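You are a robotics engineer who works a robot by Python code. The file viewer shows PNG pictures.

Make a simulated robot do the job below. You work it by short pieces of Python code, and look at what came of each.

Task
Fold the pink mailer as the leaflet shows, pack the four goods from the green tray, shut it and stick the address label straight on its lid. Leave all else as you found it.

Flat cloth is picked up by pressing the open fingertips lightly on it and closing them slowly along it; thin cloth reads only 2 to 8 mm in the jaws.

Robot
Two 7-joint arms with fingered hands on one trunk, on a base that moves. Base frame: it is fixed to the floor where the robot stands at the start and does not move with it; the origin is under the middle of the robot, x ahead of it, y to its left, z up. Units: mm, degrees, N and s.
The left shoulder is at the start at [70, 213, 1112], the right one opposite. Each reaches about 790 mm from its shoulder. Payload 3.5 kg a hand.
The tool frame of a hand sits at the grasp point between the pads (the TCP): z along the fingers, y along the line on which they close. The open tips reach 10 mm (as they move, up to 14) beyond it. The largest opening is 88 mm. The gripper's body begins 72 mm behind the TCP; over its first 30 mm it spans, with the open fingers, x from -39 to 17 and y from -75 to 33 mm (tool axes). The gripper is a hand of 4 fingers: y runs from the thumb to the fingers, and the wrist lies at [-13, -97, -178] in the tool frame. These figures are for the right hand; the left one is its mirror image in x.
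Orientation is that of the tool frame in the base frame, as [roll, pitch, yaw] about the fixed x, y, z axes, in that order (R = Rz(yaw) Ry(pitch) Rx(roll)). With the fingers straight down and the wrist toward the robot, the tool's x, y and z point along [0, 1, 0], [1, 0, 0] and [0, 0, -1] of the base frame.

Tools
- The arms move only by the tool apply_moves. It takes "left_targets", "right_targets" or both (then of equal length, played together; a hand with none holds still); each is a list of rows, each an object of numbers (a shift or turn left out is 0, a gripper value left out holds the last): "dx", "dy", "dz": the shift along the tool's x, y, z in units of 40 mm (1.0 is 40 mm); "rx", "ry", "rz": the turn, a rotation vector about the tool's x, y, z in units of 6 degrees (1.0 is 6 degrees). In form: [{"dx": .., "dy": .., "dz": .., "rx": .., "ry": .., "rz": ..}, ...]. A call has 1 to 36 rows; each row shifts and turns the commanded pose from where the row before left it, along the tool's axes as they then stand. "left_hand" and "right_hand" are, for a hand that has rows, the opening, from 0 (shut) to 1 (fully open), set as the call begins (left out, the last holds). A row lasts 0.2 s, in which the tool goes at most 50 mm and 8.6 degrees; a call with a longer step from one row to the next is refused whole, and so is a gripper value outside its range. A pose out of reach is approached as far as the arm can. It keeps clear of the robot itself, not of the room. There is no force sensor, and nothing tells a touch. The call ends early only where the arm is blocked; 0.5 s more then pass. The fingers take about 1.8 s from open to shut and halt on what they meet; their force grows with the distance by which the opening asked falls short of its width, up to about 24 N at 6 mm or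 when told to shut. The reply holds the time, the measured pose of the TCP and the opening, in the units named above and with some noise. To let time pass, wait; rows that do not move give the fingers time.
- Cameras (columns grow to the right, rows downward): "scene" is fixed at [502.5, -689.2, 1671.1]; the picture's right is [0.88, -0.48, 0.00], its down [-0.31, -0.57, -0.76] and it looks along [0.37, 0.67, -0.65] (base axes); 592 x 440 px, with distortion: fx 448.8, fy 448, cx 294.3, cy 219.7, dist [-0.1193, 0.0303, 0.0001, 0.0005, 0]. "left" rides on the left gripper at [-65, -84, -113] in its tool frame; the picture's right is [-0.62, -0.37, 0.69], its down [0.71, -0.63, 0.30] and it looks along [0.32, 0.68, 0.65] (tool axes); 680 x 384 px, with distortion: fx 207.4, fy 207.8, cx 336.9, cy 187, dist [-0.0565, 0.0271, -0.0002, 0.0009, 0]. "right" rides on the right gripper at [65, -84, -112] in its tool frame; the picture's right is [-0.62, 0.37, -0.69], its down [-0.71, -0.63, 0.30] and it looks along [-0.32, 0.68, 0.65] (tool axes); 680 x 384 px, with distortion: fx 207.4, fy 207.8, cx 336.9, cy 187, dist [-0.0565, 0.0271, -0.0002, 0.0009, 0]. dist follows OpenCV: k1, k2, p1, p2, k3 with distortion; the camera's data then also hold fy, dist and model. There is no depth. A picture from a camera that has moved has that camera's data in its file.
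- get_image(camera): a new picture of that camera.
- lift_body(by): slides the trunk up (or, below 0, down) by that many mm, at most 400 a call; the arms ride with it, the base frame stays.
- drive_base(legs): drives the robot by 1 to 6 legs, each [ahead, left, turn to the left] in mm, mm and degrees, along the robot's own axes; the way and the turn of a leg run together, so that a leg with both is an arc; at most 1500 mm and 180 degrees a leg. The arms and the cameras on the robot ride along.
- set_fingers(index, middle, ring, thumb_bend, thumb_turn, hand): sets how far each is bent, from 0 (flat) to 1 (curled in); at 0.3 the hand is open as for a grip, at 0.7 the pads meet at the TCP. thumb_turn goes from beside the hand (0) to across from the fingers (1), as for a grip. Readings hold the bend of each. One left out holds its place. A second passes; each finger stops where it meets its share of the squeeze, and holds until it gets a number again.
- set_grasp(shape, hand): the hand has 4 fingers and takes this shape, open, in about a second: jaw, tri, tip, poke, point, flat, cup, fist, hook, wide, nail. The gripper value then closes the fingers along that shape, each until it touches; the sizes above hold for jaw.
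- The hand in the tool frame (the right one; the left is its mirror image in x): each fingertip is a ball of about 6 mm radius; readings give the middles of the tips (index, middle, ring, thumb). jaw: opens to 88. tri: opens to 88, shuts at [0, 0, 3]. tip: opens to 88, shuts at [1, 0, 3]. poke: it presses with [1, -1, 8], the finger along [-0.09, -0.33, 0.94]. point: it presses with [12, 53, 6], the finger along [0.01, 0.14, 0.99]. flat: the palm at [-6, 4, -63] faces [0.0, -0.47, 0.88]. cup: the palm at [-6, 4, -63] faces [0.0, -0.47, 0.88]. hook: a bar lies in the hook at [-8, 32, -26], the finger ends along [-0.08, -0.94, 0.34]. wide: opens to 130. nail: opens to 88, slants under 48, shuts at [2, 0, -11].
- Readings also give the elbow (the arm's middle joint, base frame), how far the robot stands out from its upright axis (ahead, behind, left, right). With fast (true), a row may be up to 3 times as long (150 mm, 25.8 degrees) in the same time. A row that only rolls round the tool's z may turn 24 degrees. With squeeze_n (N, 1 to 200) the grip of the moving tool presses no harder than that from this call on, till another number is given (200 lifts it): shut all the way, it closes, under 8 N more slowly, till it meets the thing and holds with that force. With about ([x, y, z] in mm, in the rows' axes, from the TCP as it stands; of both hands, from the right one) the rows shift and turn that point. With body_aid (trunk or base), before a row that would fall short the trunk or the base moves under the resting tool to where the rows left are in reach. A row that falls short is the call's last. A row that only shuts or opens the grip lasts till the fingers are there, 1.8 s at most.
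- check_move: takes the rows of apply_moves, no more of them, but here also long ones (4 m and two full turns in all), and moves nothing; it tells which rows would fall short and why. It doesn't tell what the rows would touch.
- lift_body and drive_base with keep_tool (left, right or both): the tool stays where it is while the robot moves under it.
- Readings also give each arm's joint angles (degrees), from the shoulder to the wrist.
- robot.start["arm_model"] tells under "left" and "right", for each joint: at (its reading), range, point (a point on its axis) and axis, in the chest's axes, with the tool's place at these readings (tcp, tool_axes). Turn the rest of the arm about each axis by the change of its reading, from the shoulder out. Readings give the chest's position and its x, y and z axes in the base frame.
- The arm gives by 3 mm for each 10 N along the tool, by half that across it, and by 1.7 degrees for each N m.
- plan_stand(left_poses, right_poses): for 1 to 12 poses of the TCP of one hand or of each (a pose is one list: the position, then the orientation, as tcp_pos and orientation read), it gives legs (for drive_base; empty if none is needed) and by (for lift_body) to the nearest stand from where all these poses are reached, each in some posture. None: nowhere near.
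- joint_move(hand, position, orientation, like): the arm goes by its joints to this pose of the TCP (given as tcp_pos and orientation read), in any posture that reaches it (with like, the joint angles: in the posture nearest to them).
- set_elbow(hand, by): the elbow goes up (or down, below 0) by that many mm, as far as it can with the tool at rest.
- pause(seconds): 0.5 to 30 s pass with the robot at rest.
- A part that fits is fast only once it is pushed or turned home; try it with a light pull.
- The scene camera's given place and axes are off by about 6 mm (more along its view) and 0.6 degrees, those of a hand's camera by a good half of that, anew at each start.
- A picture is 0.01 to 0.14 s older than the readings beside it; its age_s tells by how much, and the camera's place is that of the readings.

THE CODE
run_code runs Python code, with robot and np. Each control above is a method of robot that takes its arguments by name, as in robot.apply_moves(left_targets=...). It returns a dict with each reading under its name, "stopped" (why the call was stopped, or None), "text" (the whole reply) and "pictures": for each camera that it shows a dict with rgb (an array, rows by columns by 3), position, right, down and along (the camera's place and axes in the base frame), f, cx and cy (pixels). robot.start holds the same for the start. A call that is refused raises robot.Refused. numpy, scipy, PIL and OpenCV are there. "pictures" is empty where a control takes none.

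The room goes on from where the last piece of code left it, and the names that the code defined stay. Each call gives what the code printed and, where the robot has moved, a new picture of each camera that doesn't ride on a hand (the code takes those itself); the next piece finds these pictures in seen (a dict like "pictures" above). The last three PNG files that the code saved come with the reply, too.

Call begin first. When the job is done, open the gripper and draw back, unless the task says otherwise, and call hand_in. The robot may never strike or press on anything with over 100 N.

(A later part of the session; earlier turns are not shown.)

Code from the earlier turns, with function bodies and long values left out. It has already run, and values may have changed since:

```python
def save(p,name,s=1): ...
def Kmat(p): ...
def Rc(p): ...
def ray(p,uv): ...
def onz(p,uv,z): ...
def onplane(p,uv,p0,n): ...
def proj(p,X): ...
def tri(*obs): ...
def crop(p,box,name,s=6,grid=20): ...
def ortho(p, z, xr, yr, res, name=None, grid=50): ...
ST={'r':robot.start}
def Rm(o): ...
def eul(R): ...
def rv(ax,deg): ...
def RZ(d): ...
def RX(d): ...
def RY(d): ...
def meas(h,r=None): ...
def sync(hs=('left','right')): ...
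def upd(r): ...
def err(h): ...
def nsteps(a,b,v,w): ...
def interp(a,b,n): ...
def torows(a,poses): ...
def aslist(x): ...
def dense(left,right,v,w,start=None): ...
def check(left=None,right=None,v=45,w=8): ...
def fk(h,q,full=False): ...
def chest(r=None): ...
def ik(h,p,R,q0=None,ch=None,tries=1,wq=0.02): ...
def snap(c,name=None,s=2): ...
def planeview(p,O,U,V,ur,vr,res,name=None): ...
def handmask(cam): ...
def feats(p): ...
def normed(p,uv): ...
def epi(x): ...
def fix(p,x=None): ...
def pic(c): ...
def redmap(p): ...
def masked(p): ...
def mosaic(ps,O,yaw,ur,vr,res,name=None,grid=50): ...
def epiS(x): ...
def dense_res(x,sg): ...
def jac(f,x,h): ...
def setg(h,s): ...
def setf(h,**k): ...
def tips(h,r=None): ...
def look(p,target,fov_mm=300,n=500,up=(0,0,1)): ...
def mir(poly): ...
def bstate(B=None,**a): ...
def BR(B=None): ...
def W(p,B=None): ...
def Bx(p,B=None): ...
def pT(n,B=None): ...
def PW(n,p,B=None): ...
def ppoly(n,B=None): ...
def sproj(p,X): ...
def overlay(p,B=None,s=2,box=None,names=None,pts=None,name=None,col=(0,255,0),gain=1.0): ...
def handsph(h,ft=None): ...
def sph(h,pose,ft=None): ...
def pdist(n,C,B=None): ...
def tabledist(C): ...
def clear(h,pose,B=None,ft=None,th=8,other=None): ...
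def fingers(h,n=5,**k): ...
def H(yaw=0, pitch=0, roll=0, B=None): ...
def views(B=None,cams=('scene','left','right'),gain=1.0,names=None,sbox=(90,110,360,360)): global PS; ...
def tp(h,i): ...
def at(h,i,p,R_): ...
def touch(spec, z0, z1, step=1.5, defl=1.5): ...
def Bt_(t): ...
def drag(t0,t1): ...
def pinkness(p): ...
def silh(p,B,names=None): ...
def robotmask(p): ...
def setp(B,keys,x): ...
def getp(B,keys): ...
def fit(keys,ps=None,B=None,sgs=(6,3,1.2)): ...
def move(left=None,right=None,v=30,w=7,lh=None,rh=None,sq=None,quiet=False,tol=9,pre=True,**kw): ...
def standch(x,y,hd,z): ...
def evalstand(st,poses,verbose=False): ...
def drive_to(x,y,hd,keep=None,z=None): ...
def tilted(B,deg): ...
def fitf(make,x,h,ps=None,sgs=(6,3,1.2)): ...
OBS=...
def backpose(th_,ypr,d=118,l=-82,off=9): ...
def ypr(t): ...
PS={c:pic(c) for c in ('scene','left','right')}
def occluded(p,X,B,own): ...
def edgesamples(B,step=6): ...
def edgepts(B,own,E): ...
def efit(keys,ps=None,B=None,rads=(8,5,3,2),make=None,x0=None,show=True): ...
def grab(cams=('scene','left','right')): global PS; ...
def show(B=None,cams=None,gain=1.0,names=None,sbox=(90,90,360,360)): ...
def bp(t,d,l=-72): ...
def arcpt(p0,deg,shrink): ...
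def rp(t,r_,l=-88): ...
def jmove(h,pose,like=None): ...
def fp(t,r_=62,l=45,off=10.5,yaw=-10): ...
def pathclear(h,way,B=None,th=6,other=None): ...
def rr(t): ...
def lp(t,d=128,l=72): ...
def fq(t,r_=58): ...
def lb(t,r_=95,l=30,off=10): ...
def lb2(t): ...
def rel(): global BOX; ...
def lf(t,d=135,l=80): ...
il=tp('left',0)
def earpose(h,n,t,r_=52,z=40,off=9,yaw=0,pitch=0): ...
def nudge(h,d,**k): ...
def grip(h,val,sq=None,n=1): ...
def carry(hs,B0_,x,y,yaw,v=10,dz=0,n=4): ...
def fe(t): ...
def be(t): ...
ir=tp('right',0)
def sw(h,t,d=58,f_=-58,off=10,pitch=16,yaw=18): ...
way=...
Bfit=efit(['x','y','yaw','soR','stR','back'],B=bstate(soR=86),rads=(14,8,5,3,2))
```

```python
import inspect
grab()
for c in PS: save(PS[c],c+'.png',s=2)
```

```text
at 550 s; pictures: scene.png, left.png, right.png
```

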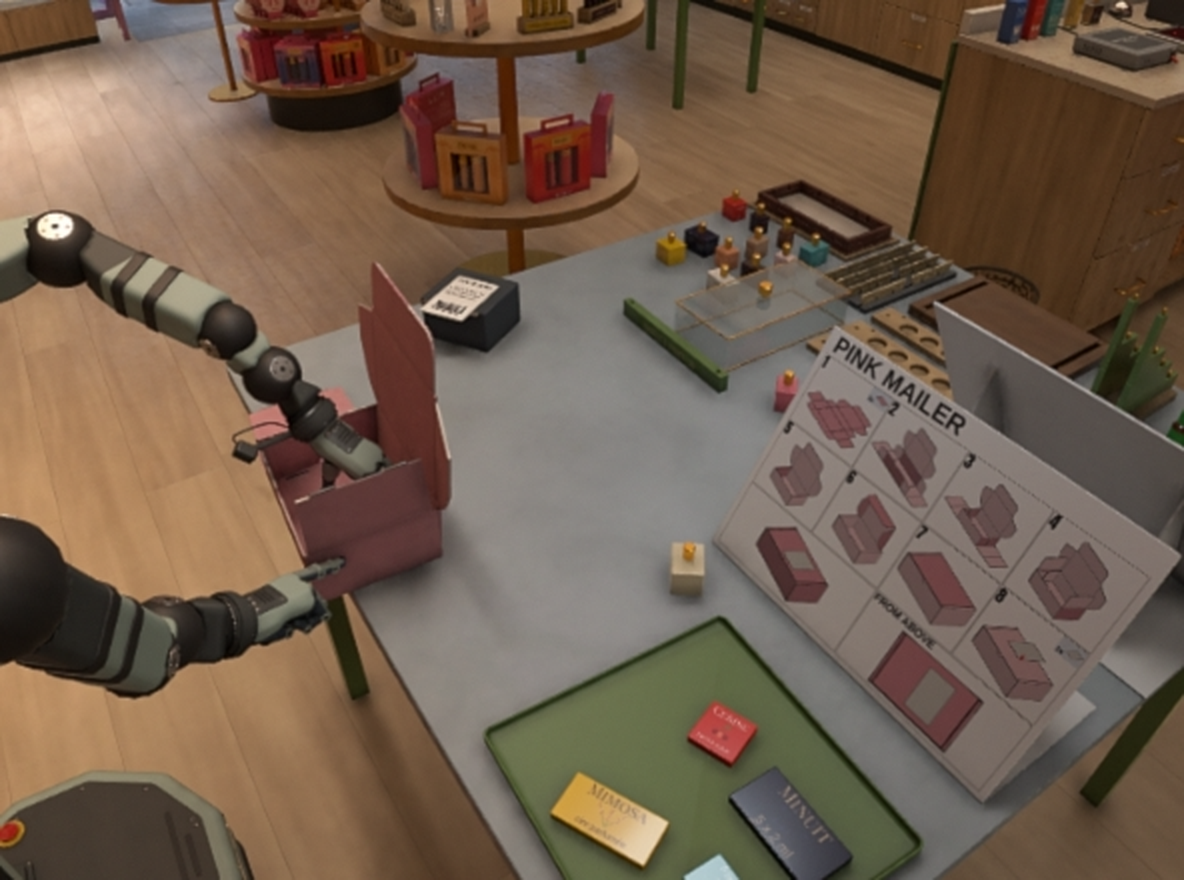

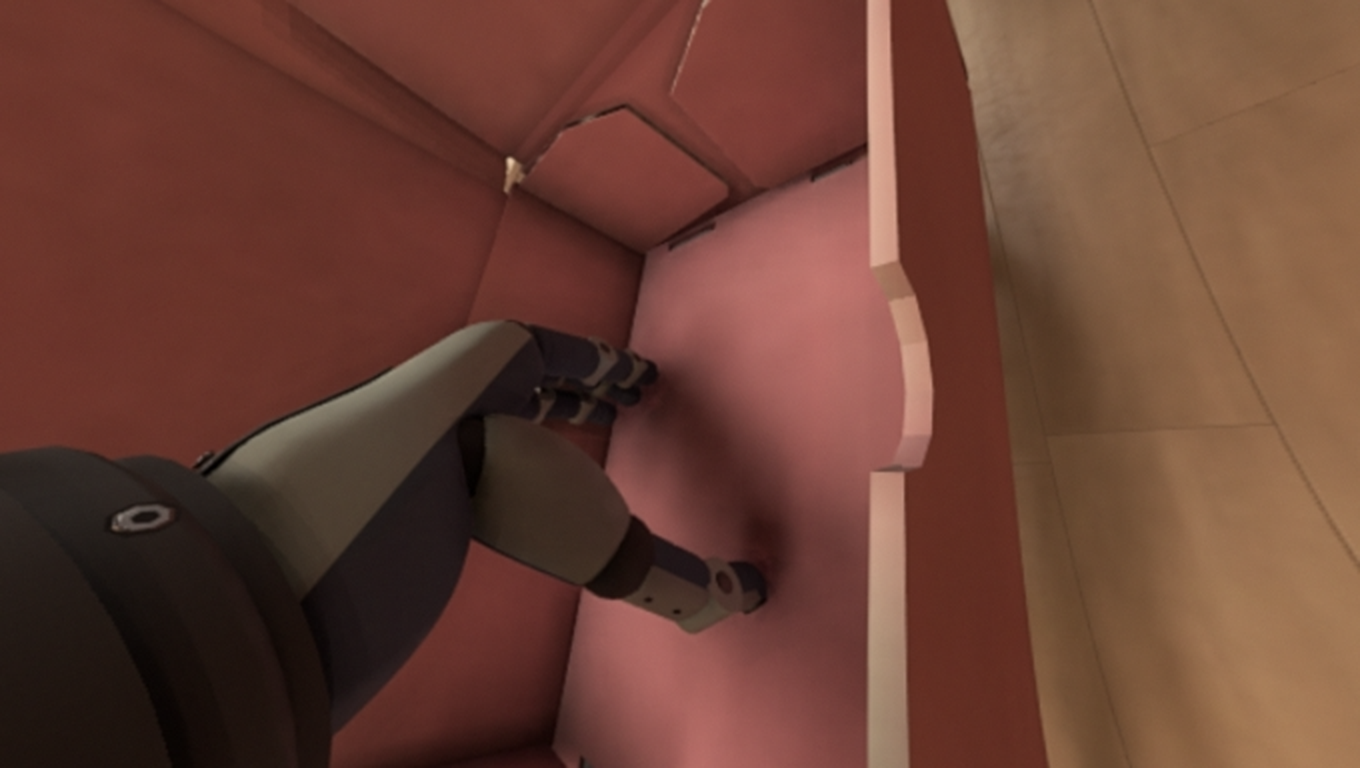

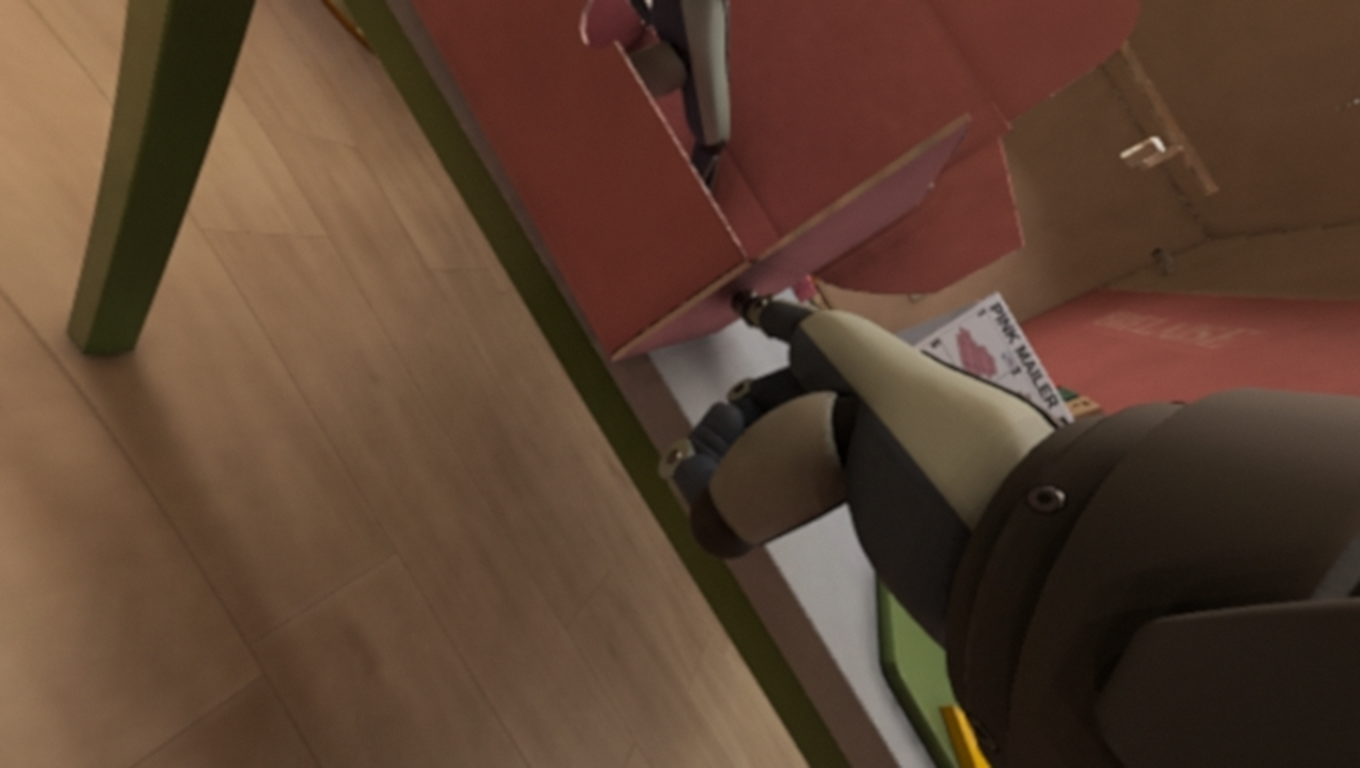

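```python
B=efit(['x','y','yaw','front','back','soR','stR','duR'],B=bstate(soR=88)) if False else None
print(OBS)
def rollB(h,t,phi,B=None):
    c='L' if h=='left' else 'R'
    return bstate(B,**{'so'+c:t,'st'+c:phi/2,'si'+c:phi/2})
def rolltip(h,t,phi,s=45,off=7.5,f_=0):
    sg=1 if h=='left' else -1; c='L' if h=='left' else 'R'
    return PW('si'+c,[f_,sg*(205+s),-off],rollB(h,t,phi))
for t,phi in [(55,0),(70,0),(90,0),(90,30),(90,60),(90,90),(90,120),(90,150),(90,165),(90,180)]:
    print(t,phi,Bx(rolltip('right',t,phi)).round(1))
```

```text
{'blackbottle': ([807, 480, 860], [807, 480, 892], 28), 'cream': ([947, -133, 860], [947, -133, 888], 30), 'printer': ([945, 495, 870], [985, 540, 870], 75)}
55 0 [   0.  -200.3  103. ]
70 0 [   0.  -170.9  120.5]
90 0 [  -0.  -126.5  131. ]
90 30 [  -0.  -100.9  128.4]
90 60 [  0.  -79.8 113.9]
90 90 [ -0.  -68.3  91.2]
90 120 [ -0.  -69.4  66. ]
90 150 [ -0.  -82.3  44.8]
90 165 [ -0.  -92.2  37.5]
90 180 [  -0.  -103.5   33. ]
at 550 s; pictures: none, as the robot has not moved
```

```python
def jawft(h,d):
    # tips for a centre distance d
    sx=1 if h=='right' else -1; y=d/2
    return np.array([[5*sx,y,2.5],[-9*sx,y,3],[-23*sx,y,1],[0,-y,2]],float)
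def rollpose(h,t,phi,pitch,d=100,s=45,off=7.5,f_=5):
    sg=1 if h=='left' else -1
    return at(h,jawft(h,d)[1],rolltip(h,t,phi,s,off,f_),H(-90*sg,pitch))
def pinchpose(h,phi,zt,s=45,off=7.5,f_=5,t=90):
    sg=1 if h=='left' else -1; c='L' if h=='left' else 'R'
    a=Bx(rolltip(h,t,phi,s,off,f_)); b=Bx(PW('so'+c,[f_,sg*(119+zt),-7.5],rollB(h,t,phi)))
    dl=abs(a[1]-b[1]); dz=a[2]-b[2]; d=np.hypot(dl,dz); pitch=np.degrees(np.arctan2(dz,dl))
    return rollpose(h,t,phi,pitch,d,s,off,f_,),d,pitch
LH=(W([18,28,1]),H(-48,0))
print('left',clear('left',LH,bstate(soR=90)))
P=[]
for t,phi,pi in [(50,0,50),(60,0,50),(75,0,48),(90,0,45),(90,30,42),(90,60,38),(90,85,34)]:
    p=rollpose('right',t,phi,pi); P.append(('right',p))
    print(t,phi,Bx(p[0]).round(),clear('right',p,rollB('right',t,phi),ft=jawft('right',100),th=4,other=(LH,None)))
for phi,zt in [(90,50),(105,48),(120,45),(135,42),(150,40),(165,36),(180,33)]:
    p,d,pi=pinchpose('right',phi,zt); P.append(('right',p))
    print(phi,Bx(p[0]).round(),round(d),round(pi),clear('right',p,rollB('right',90,phi),ft=jawft('right',d),th=4,other=(LH,None)))
print(evalstand((46.5,178.4,1.5,1206),P+[('left',LH)],verbose=True))
```

```text
left {'base': ('thumb', -6.7), 'back': ('ring', 1.9), 'table': ('middle', -6.0)}
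50 0 [  -4. -243.   59.] {'siR': ('middle', -0.1)}
60 0 [  -4. -225.   73.] {'siR': ('middle', -0.1)}
75 0 [  -4. -196.   89.] {'siR': ('middle', -0.1)}
90 0 [  -4. -164.   98.] {'siR': ('middle', -0.1)}
90 30 [  -4. -140.   97.] {'siR': ('middle', -0.1)}
90 60 [  -4. -121.   86.] {'siR': ('middle', -0.1)}
90 85 [  -4. -113.   70.] {'siR': ('middle', -0.1)}
90 [ -4. -99.  73.] 71 35 {'feR': ('thumb', 4.0), 'soR': ('thumb', 0.5), 'siR': ('middle', -0.1)}
105 [ -4. -98.  66.] 67 27 {'feR': ('thumb', 3.9), 'soR': ('thumb', 0.4), 'siR': ('middle', -0.1)}
120 [ -4. -99.  58.] 61 20 {'feR': ('thumb', 3.7), 'soR': ('thumb', 0.2), 'siR': ('middle', -0.1)}
135 [  -4. -101.   51.] 54 14 {'feR': ('thumb', 3.6), 'soR': ('thumb', 0.1), 'siR': ('middle', -0.1)}
150 [  -4. -105.   45.] 44 6 {'feR': ('thumb', 3.5), 'soR': ('thumb', 0.0), 'siR': ('middle', -0.1)}
165 [  -4. -109.   40.] 34 3 {'feR': ('thumb', 3.4), 'soR': ('thumb', -0.1), 'siR': ('middle', -0.1)}
180 [  -4. -115.   36.] 23 0 {'feR': ('thumb', 3.3), 'soR': ('thumb', -0.1), 'siR': ('index', -0.1)}
right [  64.7   30.6   87.2   11.2   -0.  -101.4 -117.3] 21.9 -9
right [  66.    29.1   87.3   11.2    0.  -102.  -115.6] 13.7 -9
right [  68.3   26.3   85.4   11.2    0.  -101.7 -113.5] 0.8 -9
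right [  72.6   36.3   81.5   37.7    1.1  -84.6 -113. ] 0.0 18
right [  75.5   37.3   78.2   45.2    2.1  -77.4 -113.1] 0.0 25
right [  77.7   36.3   74.4   48.8    3.2  -71.8 -113.7] 0.0 29
right [  79.1   34.9   70.7   49.8    4.2  -68.3 -114.6] 0.0 30
right [  78.5   34.3   72.2   50.8    3.9  -67.2 -114.1] 0.0 31
right [  84.3   33.6   65.4   54.7    7.9  -61.5 -115. ] 0.0 35
right [  88.5   31.9   60.3   57.1   11.5  -57.1 -115.6] 0.0 37
right [  92.    29.7   56.    58.6   15.   -53.5 -115.9] 0.0 39
right [  95.4   26.8   51.8   59.9   18.9  -50.  -115.8] 0.0 40
right [  96.5   25.2   49.6   59.9   20.6  -48.6 -115.9] 0.0 40
right [  97.2   24.3   48.    59.8   21.7  -47.9 -116.1] 0.0 40
left [ 88.7  11.3  62.1  63.8  27.   -5.3 -78.7] 0.0 34
-21.94979349052727
at 550 s; pictures: none, as the robot has not moved
```

```python
LH=(W([14,30,1]),H(-48,0))
Ps=[P[0],P[3],P[6],P[-1],('left',LH)]
res=[]
for x in (50,100,140):
  for y in (120,178):
    for hd in (0,15):
      for z in (1100,1150,1206):
        res.append((round(evalstand((x,y,hd,z),Ps)),x,y,hd,z))
print(sorted(res)[::-1][:12])
```

```text
[(39, 140, 120, 0, 1150), (38, 140, 120, 0, 1206), (38, 100, 120, 0, 1100), (35, 100, 120, 0, 1150), (33, 140, 178, 0, 1100), (33, 140, 120, 0, 1100), (32, 100, 120, 15, 1150), (30, 140, 178, 0, 1150), (29, 100, 120, 15, 1206), (27, 140, 120, 15, 1100), (27, 100, 178, 0, 1100), (26, 140, 178, 0, 1206)]
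at 550 s; pictures: none, as the robot has not moved
```

```python
move(right=[sw('right',t,f_=-45,yaw=25) for t in (80,70,60,50,42)],v=14)
nudge('right',[-15,-50,30])
move(left=[(W([18,0,25]),H(-48,0)),(W([8,25,30]),H(-48,0))],v=14,tol=13)
drive_to(110,130,0,keep='both',z=1160)
grab()
BOX=efit(['x','y','yaw','front','back','soR','duR'],B=bstate(soR=57))
show(BOX)
```

```text
right [526.4 -43.1 852.9] err [-1.4 -0.  -0.6] [0.1 0.2 0.1] gap 68.8
right [511.7 -93.5 883.2] err [-1.1 -0.4 -0.3] [0.1 0.2 0.1] gap 68.3
left [643. 189. 889.] err [ 1.9  0.3 -2.5] [ 0.1 -0.1 -0. ] gap 82.4
 [111.0, 128.9, 0.8] [115.6, 126.0, 1161.6] [('left', array([ 1.5,  1.5, -0.3])), ('right', array([ 2.3, -0.3, -0.2]))]
x=634.0(0.6) y=163.8(0.4) yaw=-0.0(0.2) front=90.2(0.5) back=85.1(0.3) soR=66.0(0.4) duR=9.2(1.2) n 643 med 0.51
at 561 s; pictures: scene, a.png, b.png, c.png
```

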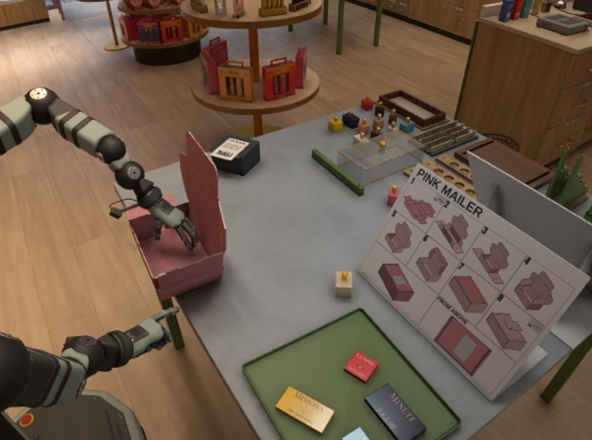

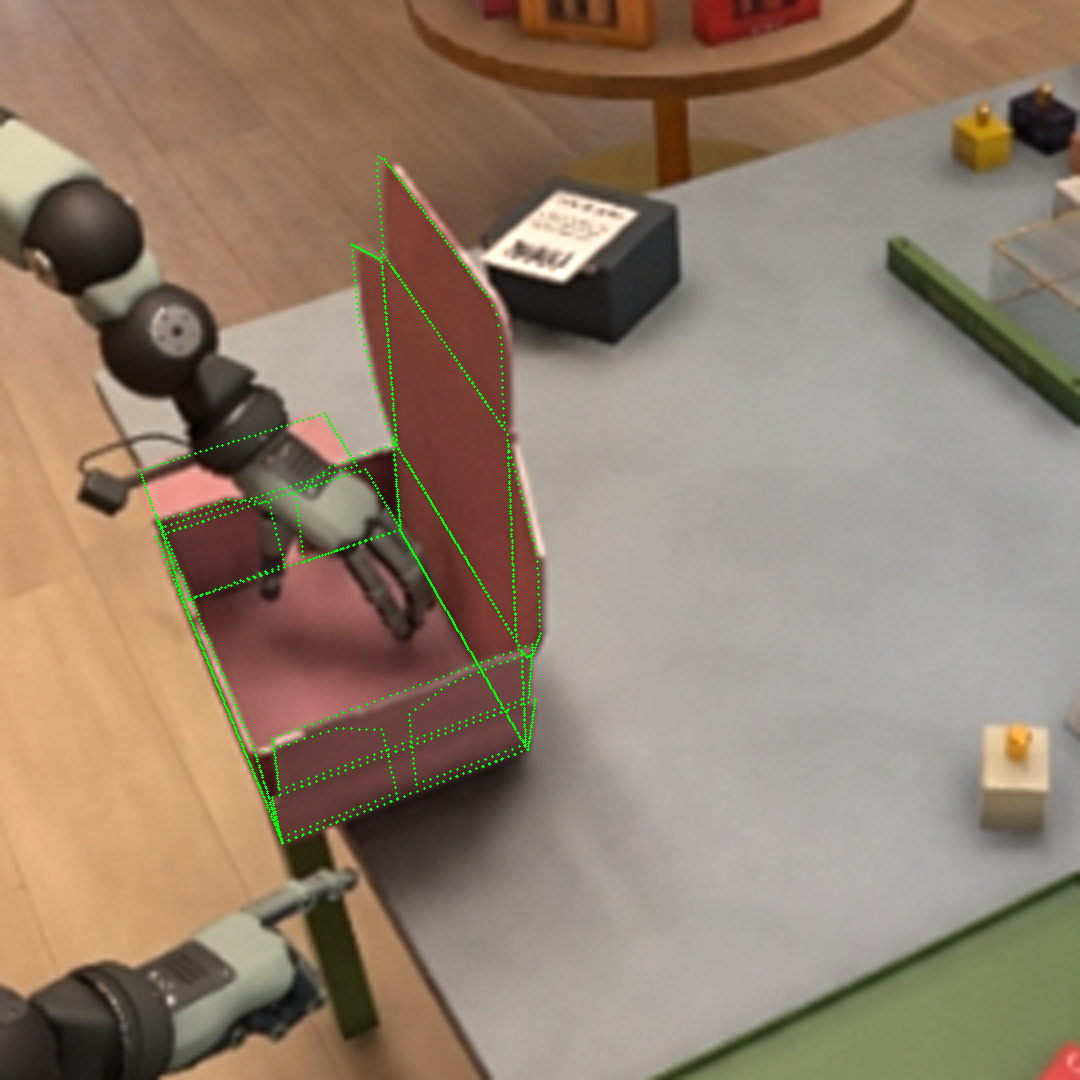

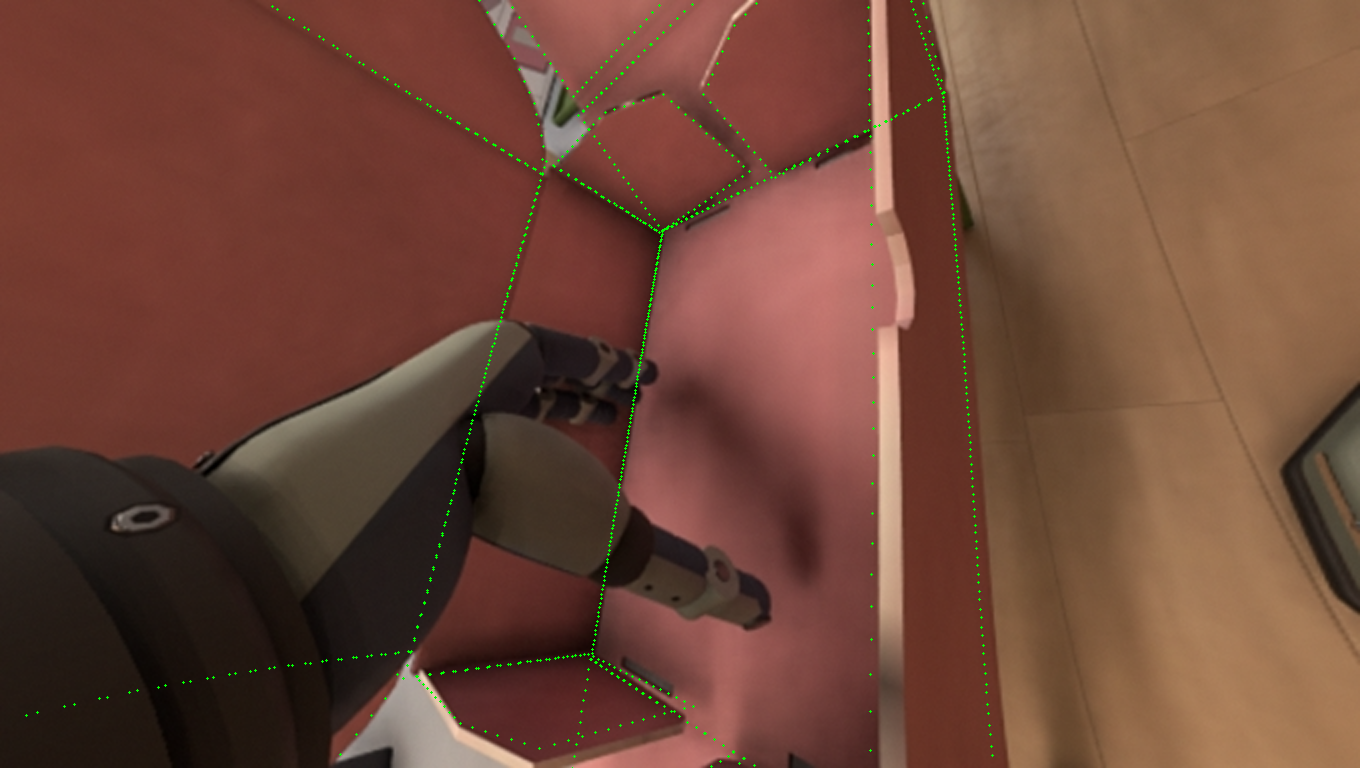

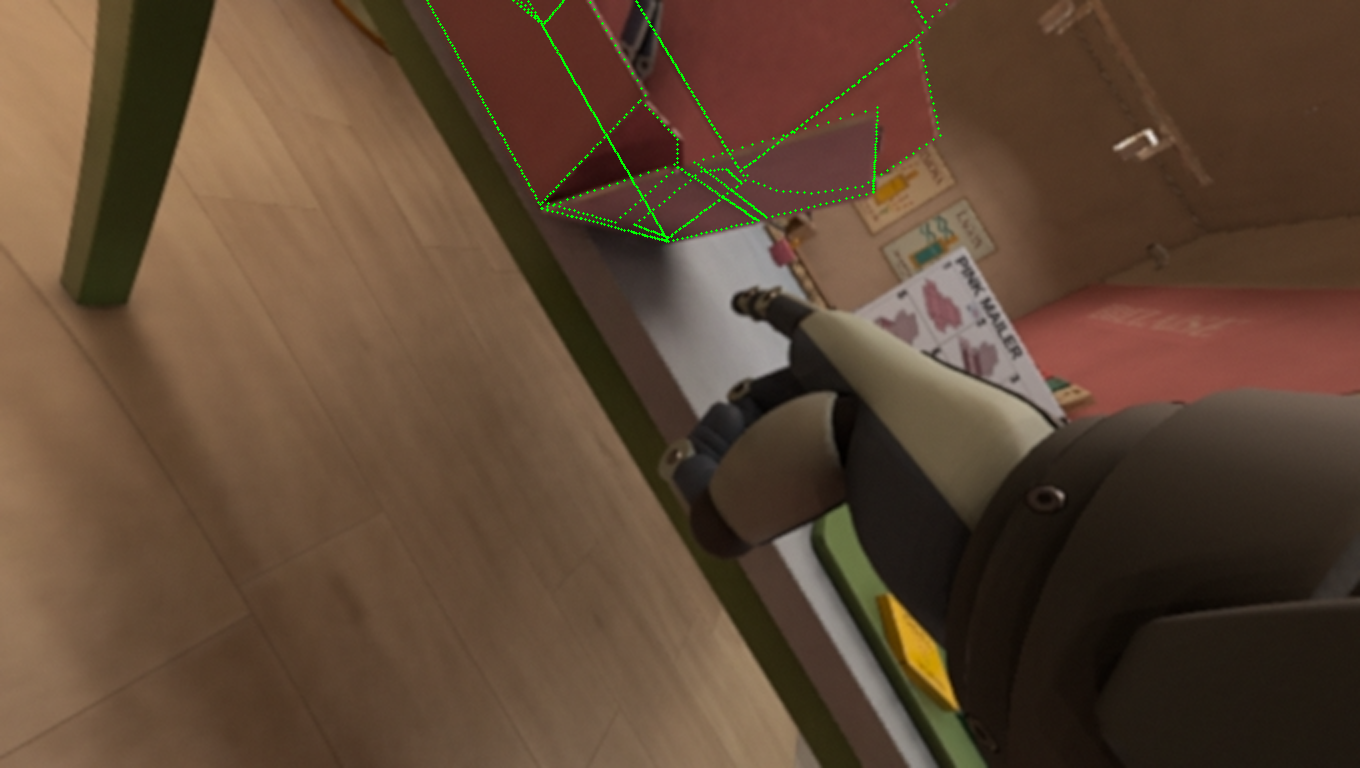

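```python
LH=(W([12,28,1]),H(-48,0))
move(left=[(W([12,28,18]),H(-48,0)),LH],v=10,tol=13)
nudge('right',[-10,-30,50])
setg('right','jaw'); grip('right',1.0)
p0=rollpose('right',52,0,50)
pm=(p0[0]+[-30,-50,20],p0[1])
print(pathclear('right',[pm,p0],BOX))
move(right=[pm,p0],v=25)
print(ST['r']['right_joint angles'],ST['r']['right_fingertips'])
grab(); show(BOX)
```

```text
left [646.5 190.8 870.5] err [ 0.5 -1.   8. ] [-0.6 -1.2  0.3] gap 81.3
right [ 503.6 -122.8  933.8] err [-1.5  0.6  0.5] [ 0.  -0.1 -0. ] gap 68.3
right gap 80.4 [[4.8, 50.1, 1.8], [-8.7, 49.1, 2.7], [-22.8, 50.6, -0.1], [-0.2, -50.0, 0.9]]
{}
right [630.2 -74.8 922.3] err [ 0.2  1.4 -1.4] [ 0.   0.  -0.1] gap 80.4
[67.9, 47.1, 73.6, 53.5, -51.5, -78.6, -73.1] [[4.8, 50.1, 1.8], [-8.7, 49.1, 2.7], [-22.8, 50.6, -0.1], [-0.2, -50.0, 0.9]]
at 572 s; pictures: scene, a.png, b.png, c.png
```

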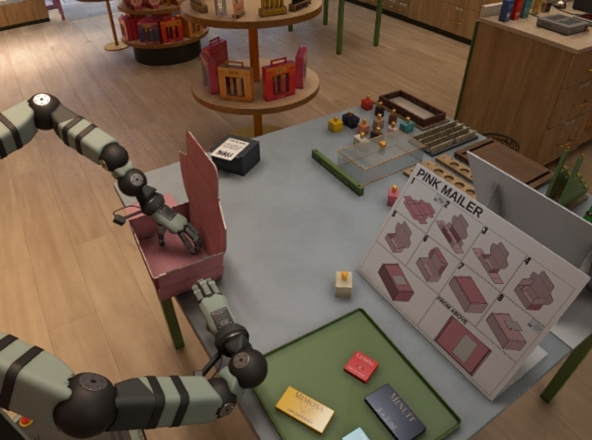

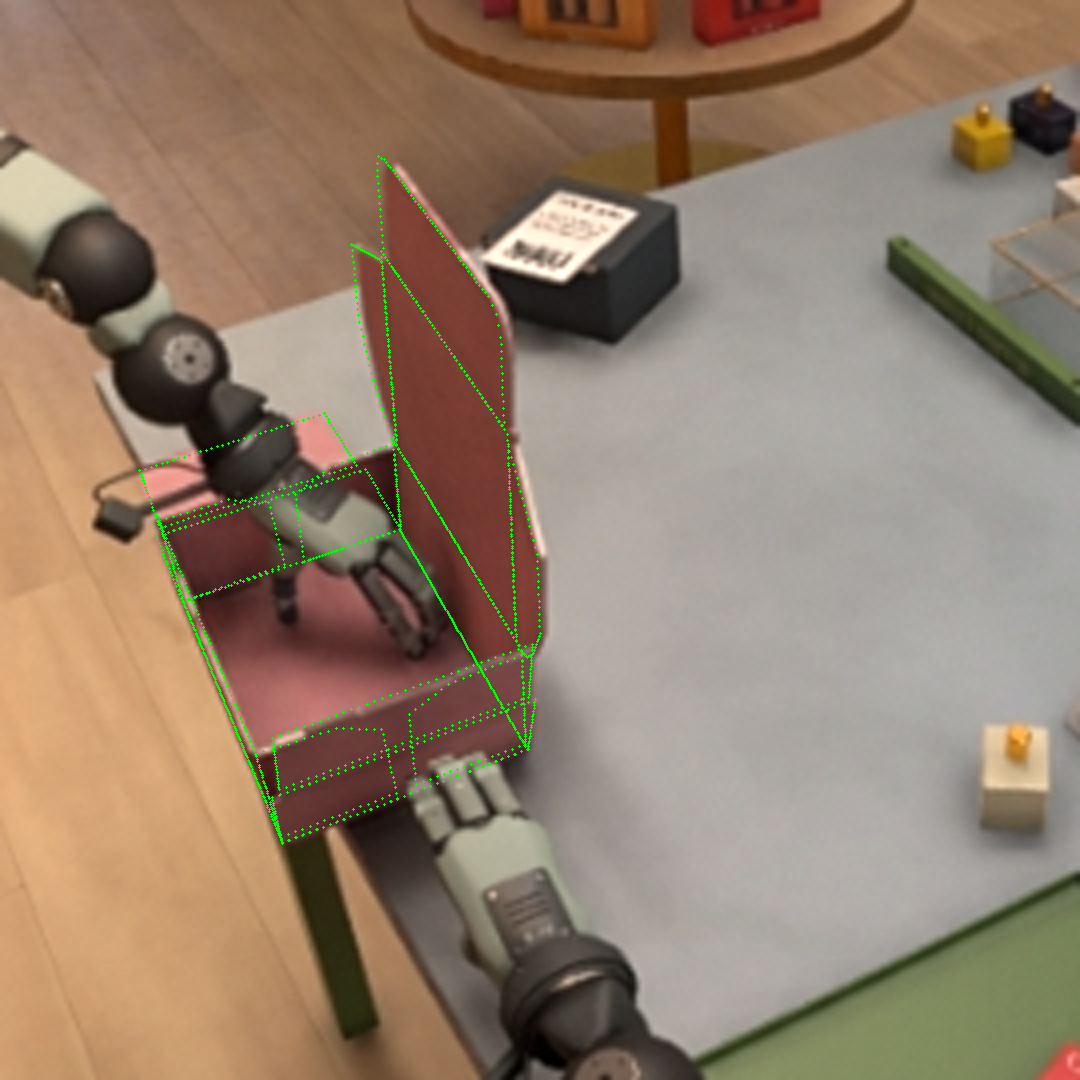

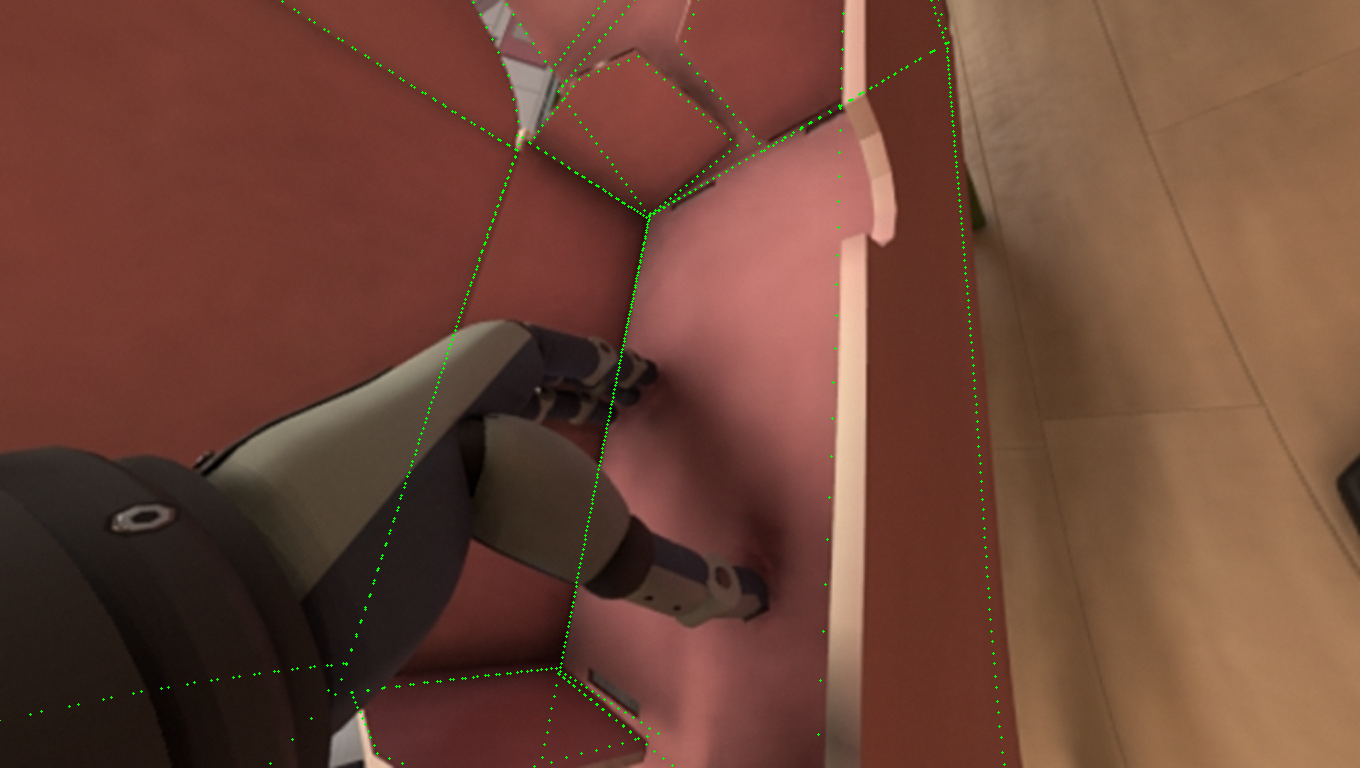

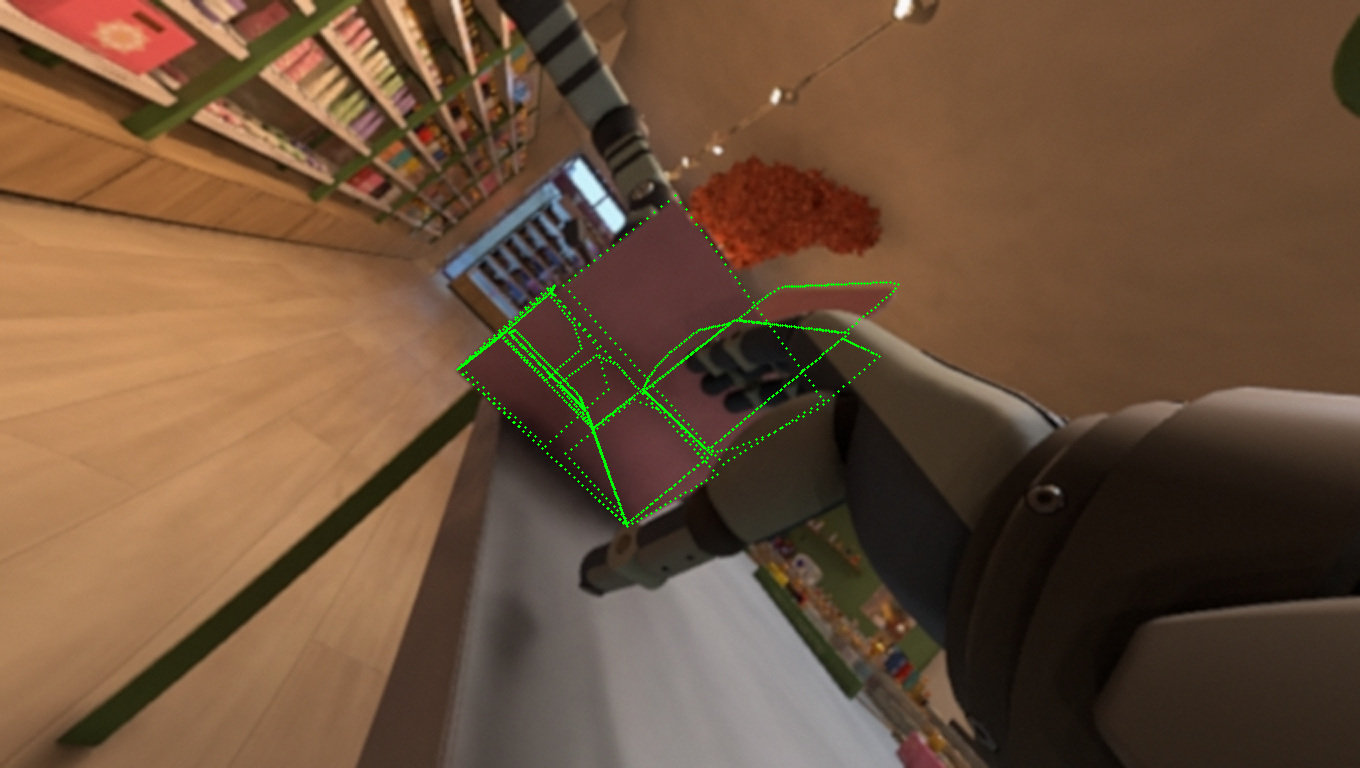

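```python
way=[rollpose('right',t,phi,pi) for t,phi,pi in [(60,0,50),(70,0,49),(80,0,47),(90,0,45),(90,15,44),(90,30,42),(90,45,40)]]
move(right=way,v=10,w=3)
grab()
B=efit(['x','y','yaw','front','back','soR','stR','siR'],B=rollB('right',90,45))
show(B)
```

```text
right [629.4  33.3 953.9] err [-0.6 -0.9 -0.3] [ 0.2 -0.1  0. ] gap 80.4
x=633.4(0.4) y=162.1(0.4) yaw=-0.1(0.2) front=91.0(0.4) back=84.9(0.2) soR=91.9(1.0) stR=39.1(11.8) siR=2.4(12.5) n 537 med 0.47
at 580 s; pictures: scene, a.png, b.png, c.png
```

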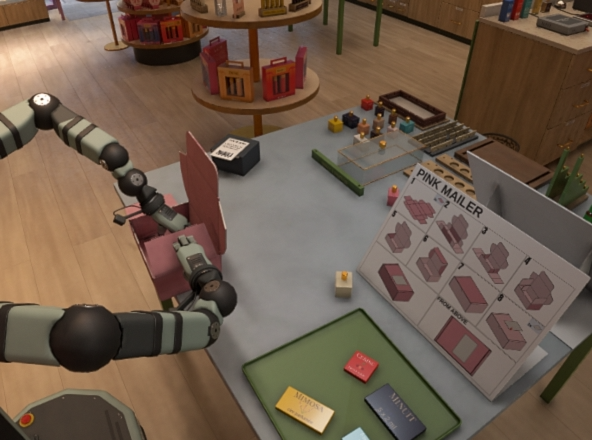

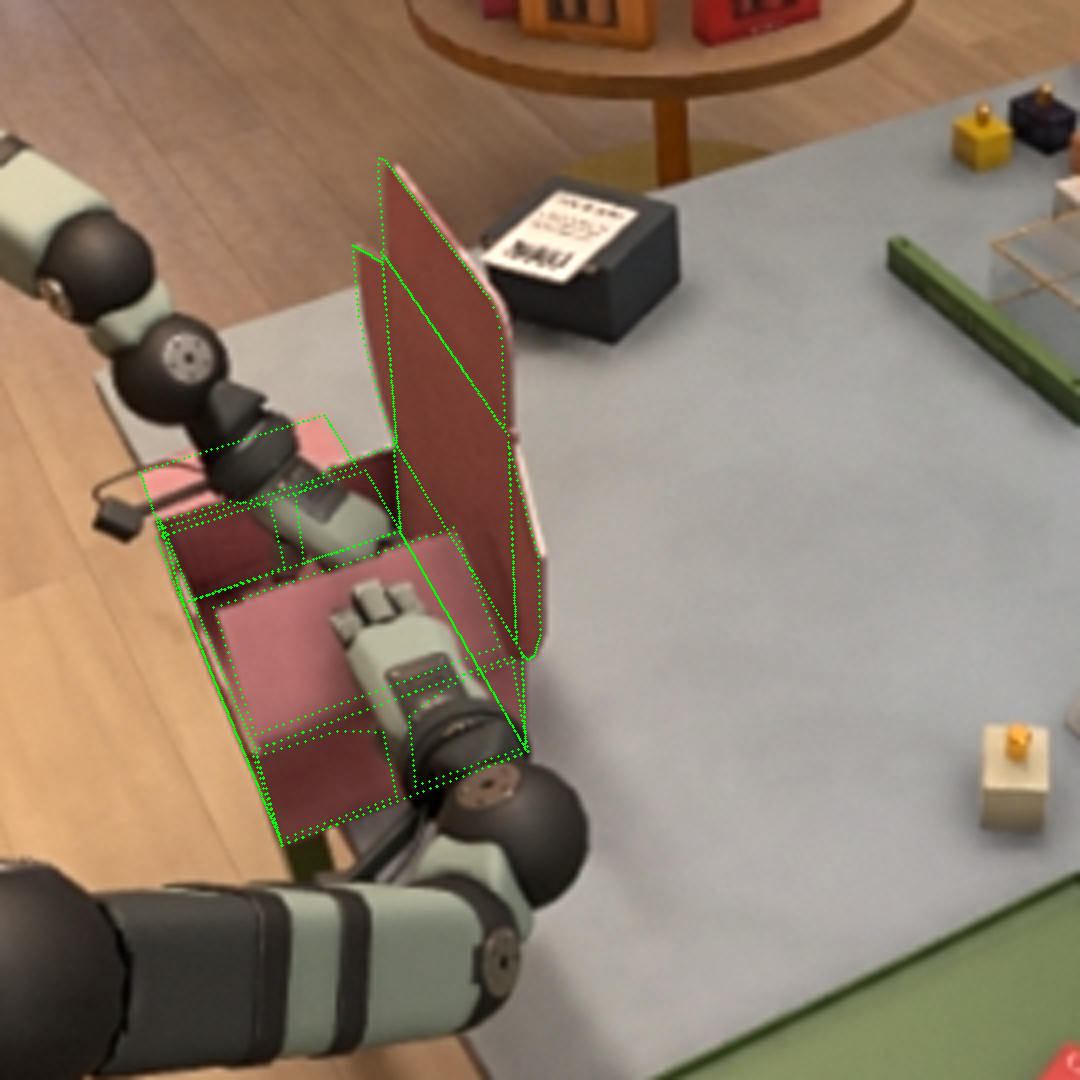

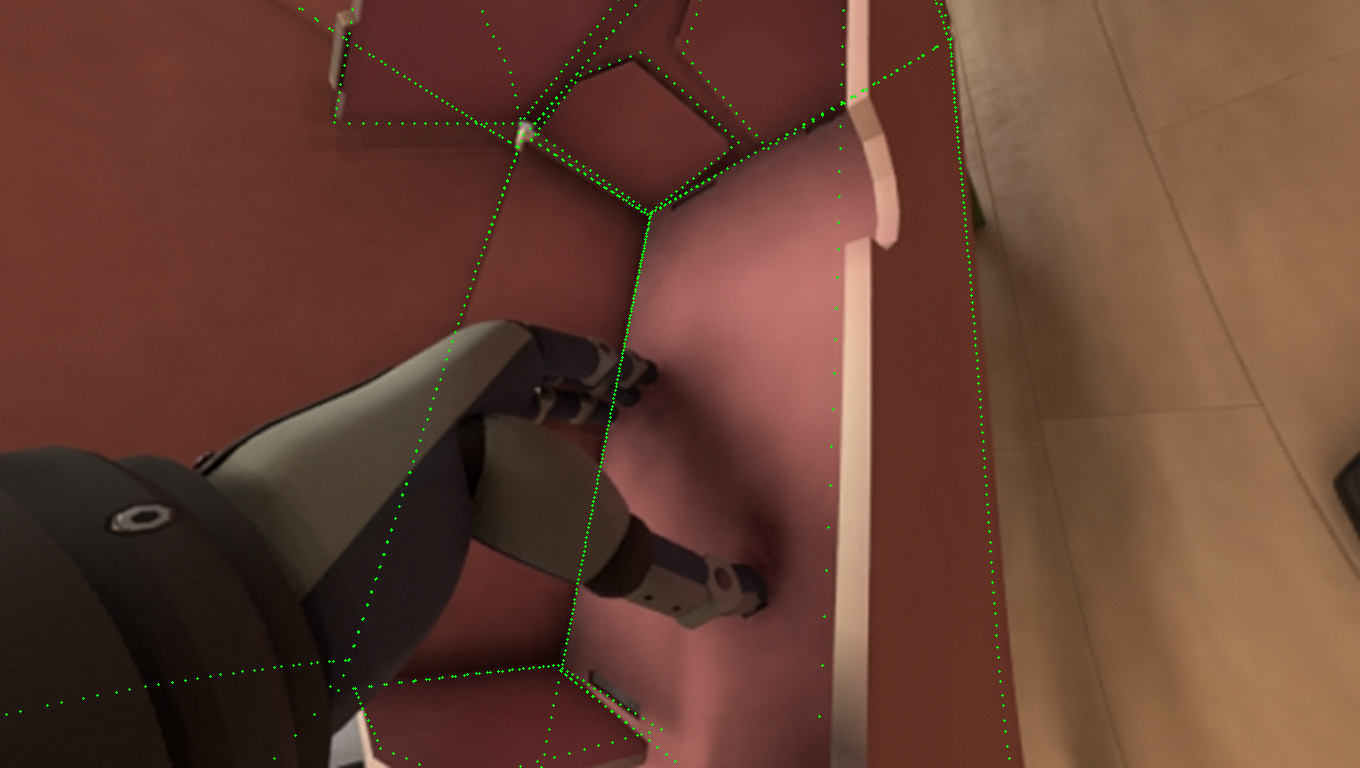

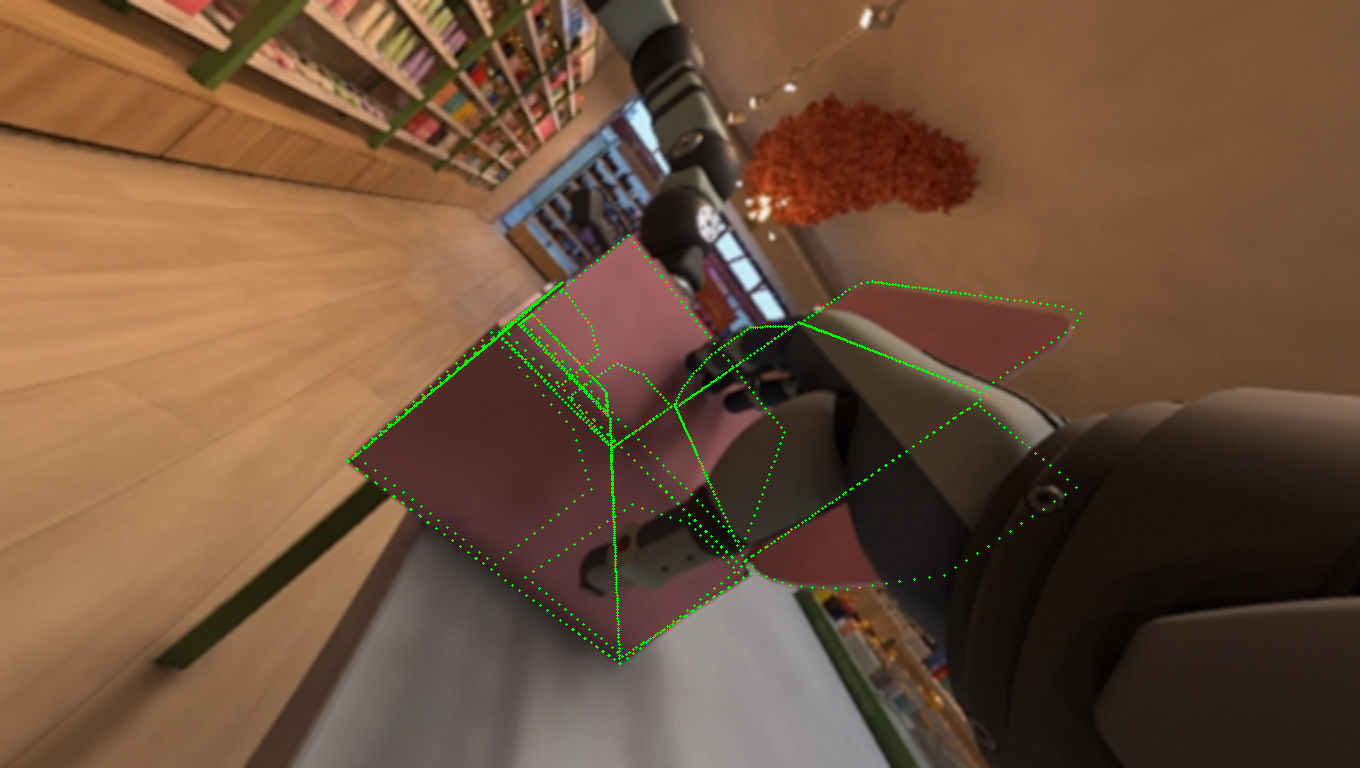

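```python
way=[rollpose('right',t,phi,pi) for t,phi,pi in [(90,60,38),(90,72,36),(90,84,35)]]
move(right=way,v=10,w=3)
def jawval(d): return float(np.clip((d-12)/88,0,1))
def tipsB(h): return [Bx(p).round(1) for p in tips(h)]
for d in (90,80):
    move(right=rollpose('right',90,86,35,d=d),rh=jawval(d),sq=200,v=6)
    print(ST['r']['right_fingertips'],tipsB('right'))
grab()
B=efit(['x','y','yaw','front','back','soR','stR','siR'],B=rollB('right',90,86))
show(B)
```

```text
right [628.3  51.6 931.9] err [-1.7  0.1  0.5] [ 0.2 -0.2  0. ] gap 80.4
right [629.3  56.3 932.8] err [-0.7  0.2  0.2] [ 0.1 -0.2  0. ] gap 79.5
[[4.6, 44.9, 4.2], [-8.8, 44.9, 3.2], [-22.2, 46.4, -0.3], [0.0, -46.3, 3.0]] [array([ -9.4, -68.4,  93.7]), array([  4. , -68.9,  94.5]), array([ 17.4, -69.7,  98.3]), array([  -4.6, -143.7,   42.2])]
right [628.8  59.8 935.9] err [-1.2 -0.4  0.4] [ 0.  -0.2  0.1] gap 71.3
[[5.4, 40.4, 4.1], [-8.6, 40.1, 3.0], [-23.2, 42.1, 0.2], [-0.1, -38.1, 3.7]] [array([-10.8, -68.6,  94.2]), array([  3.2, -69.4,  95. ]), array([ 17.8, -69.4,  98.5]), array([  -5. , -133.1,   49.5])]
x=634.6(0.3) y=163.5(0.3) yaw=0.1(0.1) front=91.9(0.3) back=85.5(0.2) soR=89.7(0.9) stR=50.6(12.3) siR=35.0(13.3) n 495 med 0.27
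at 588 s; pictures: scene, a.png, b.png, c.png
```

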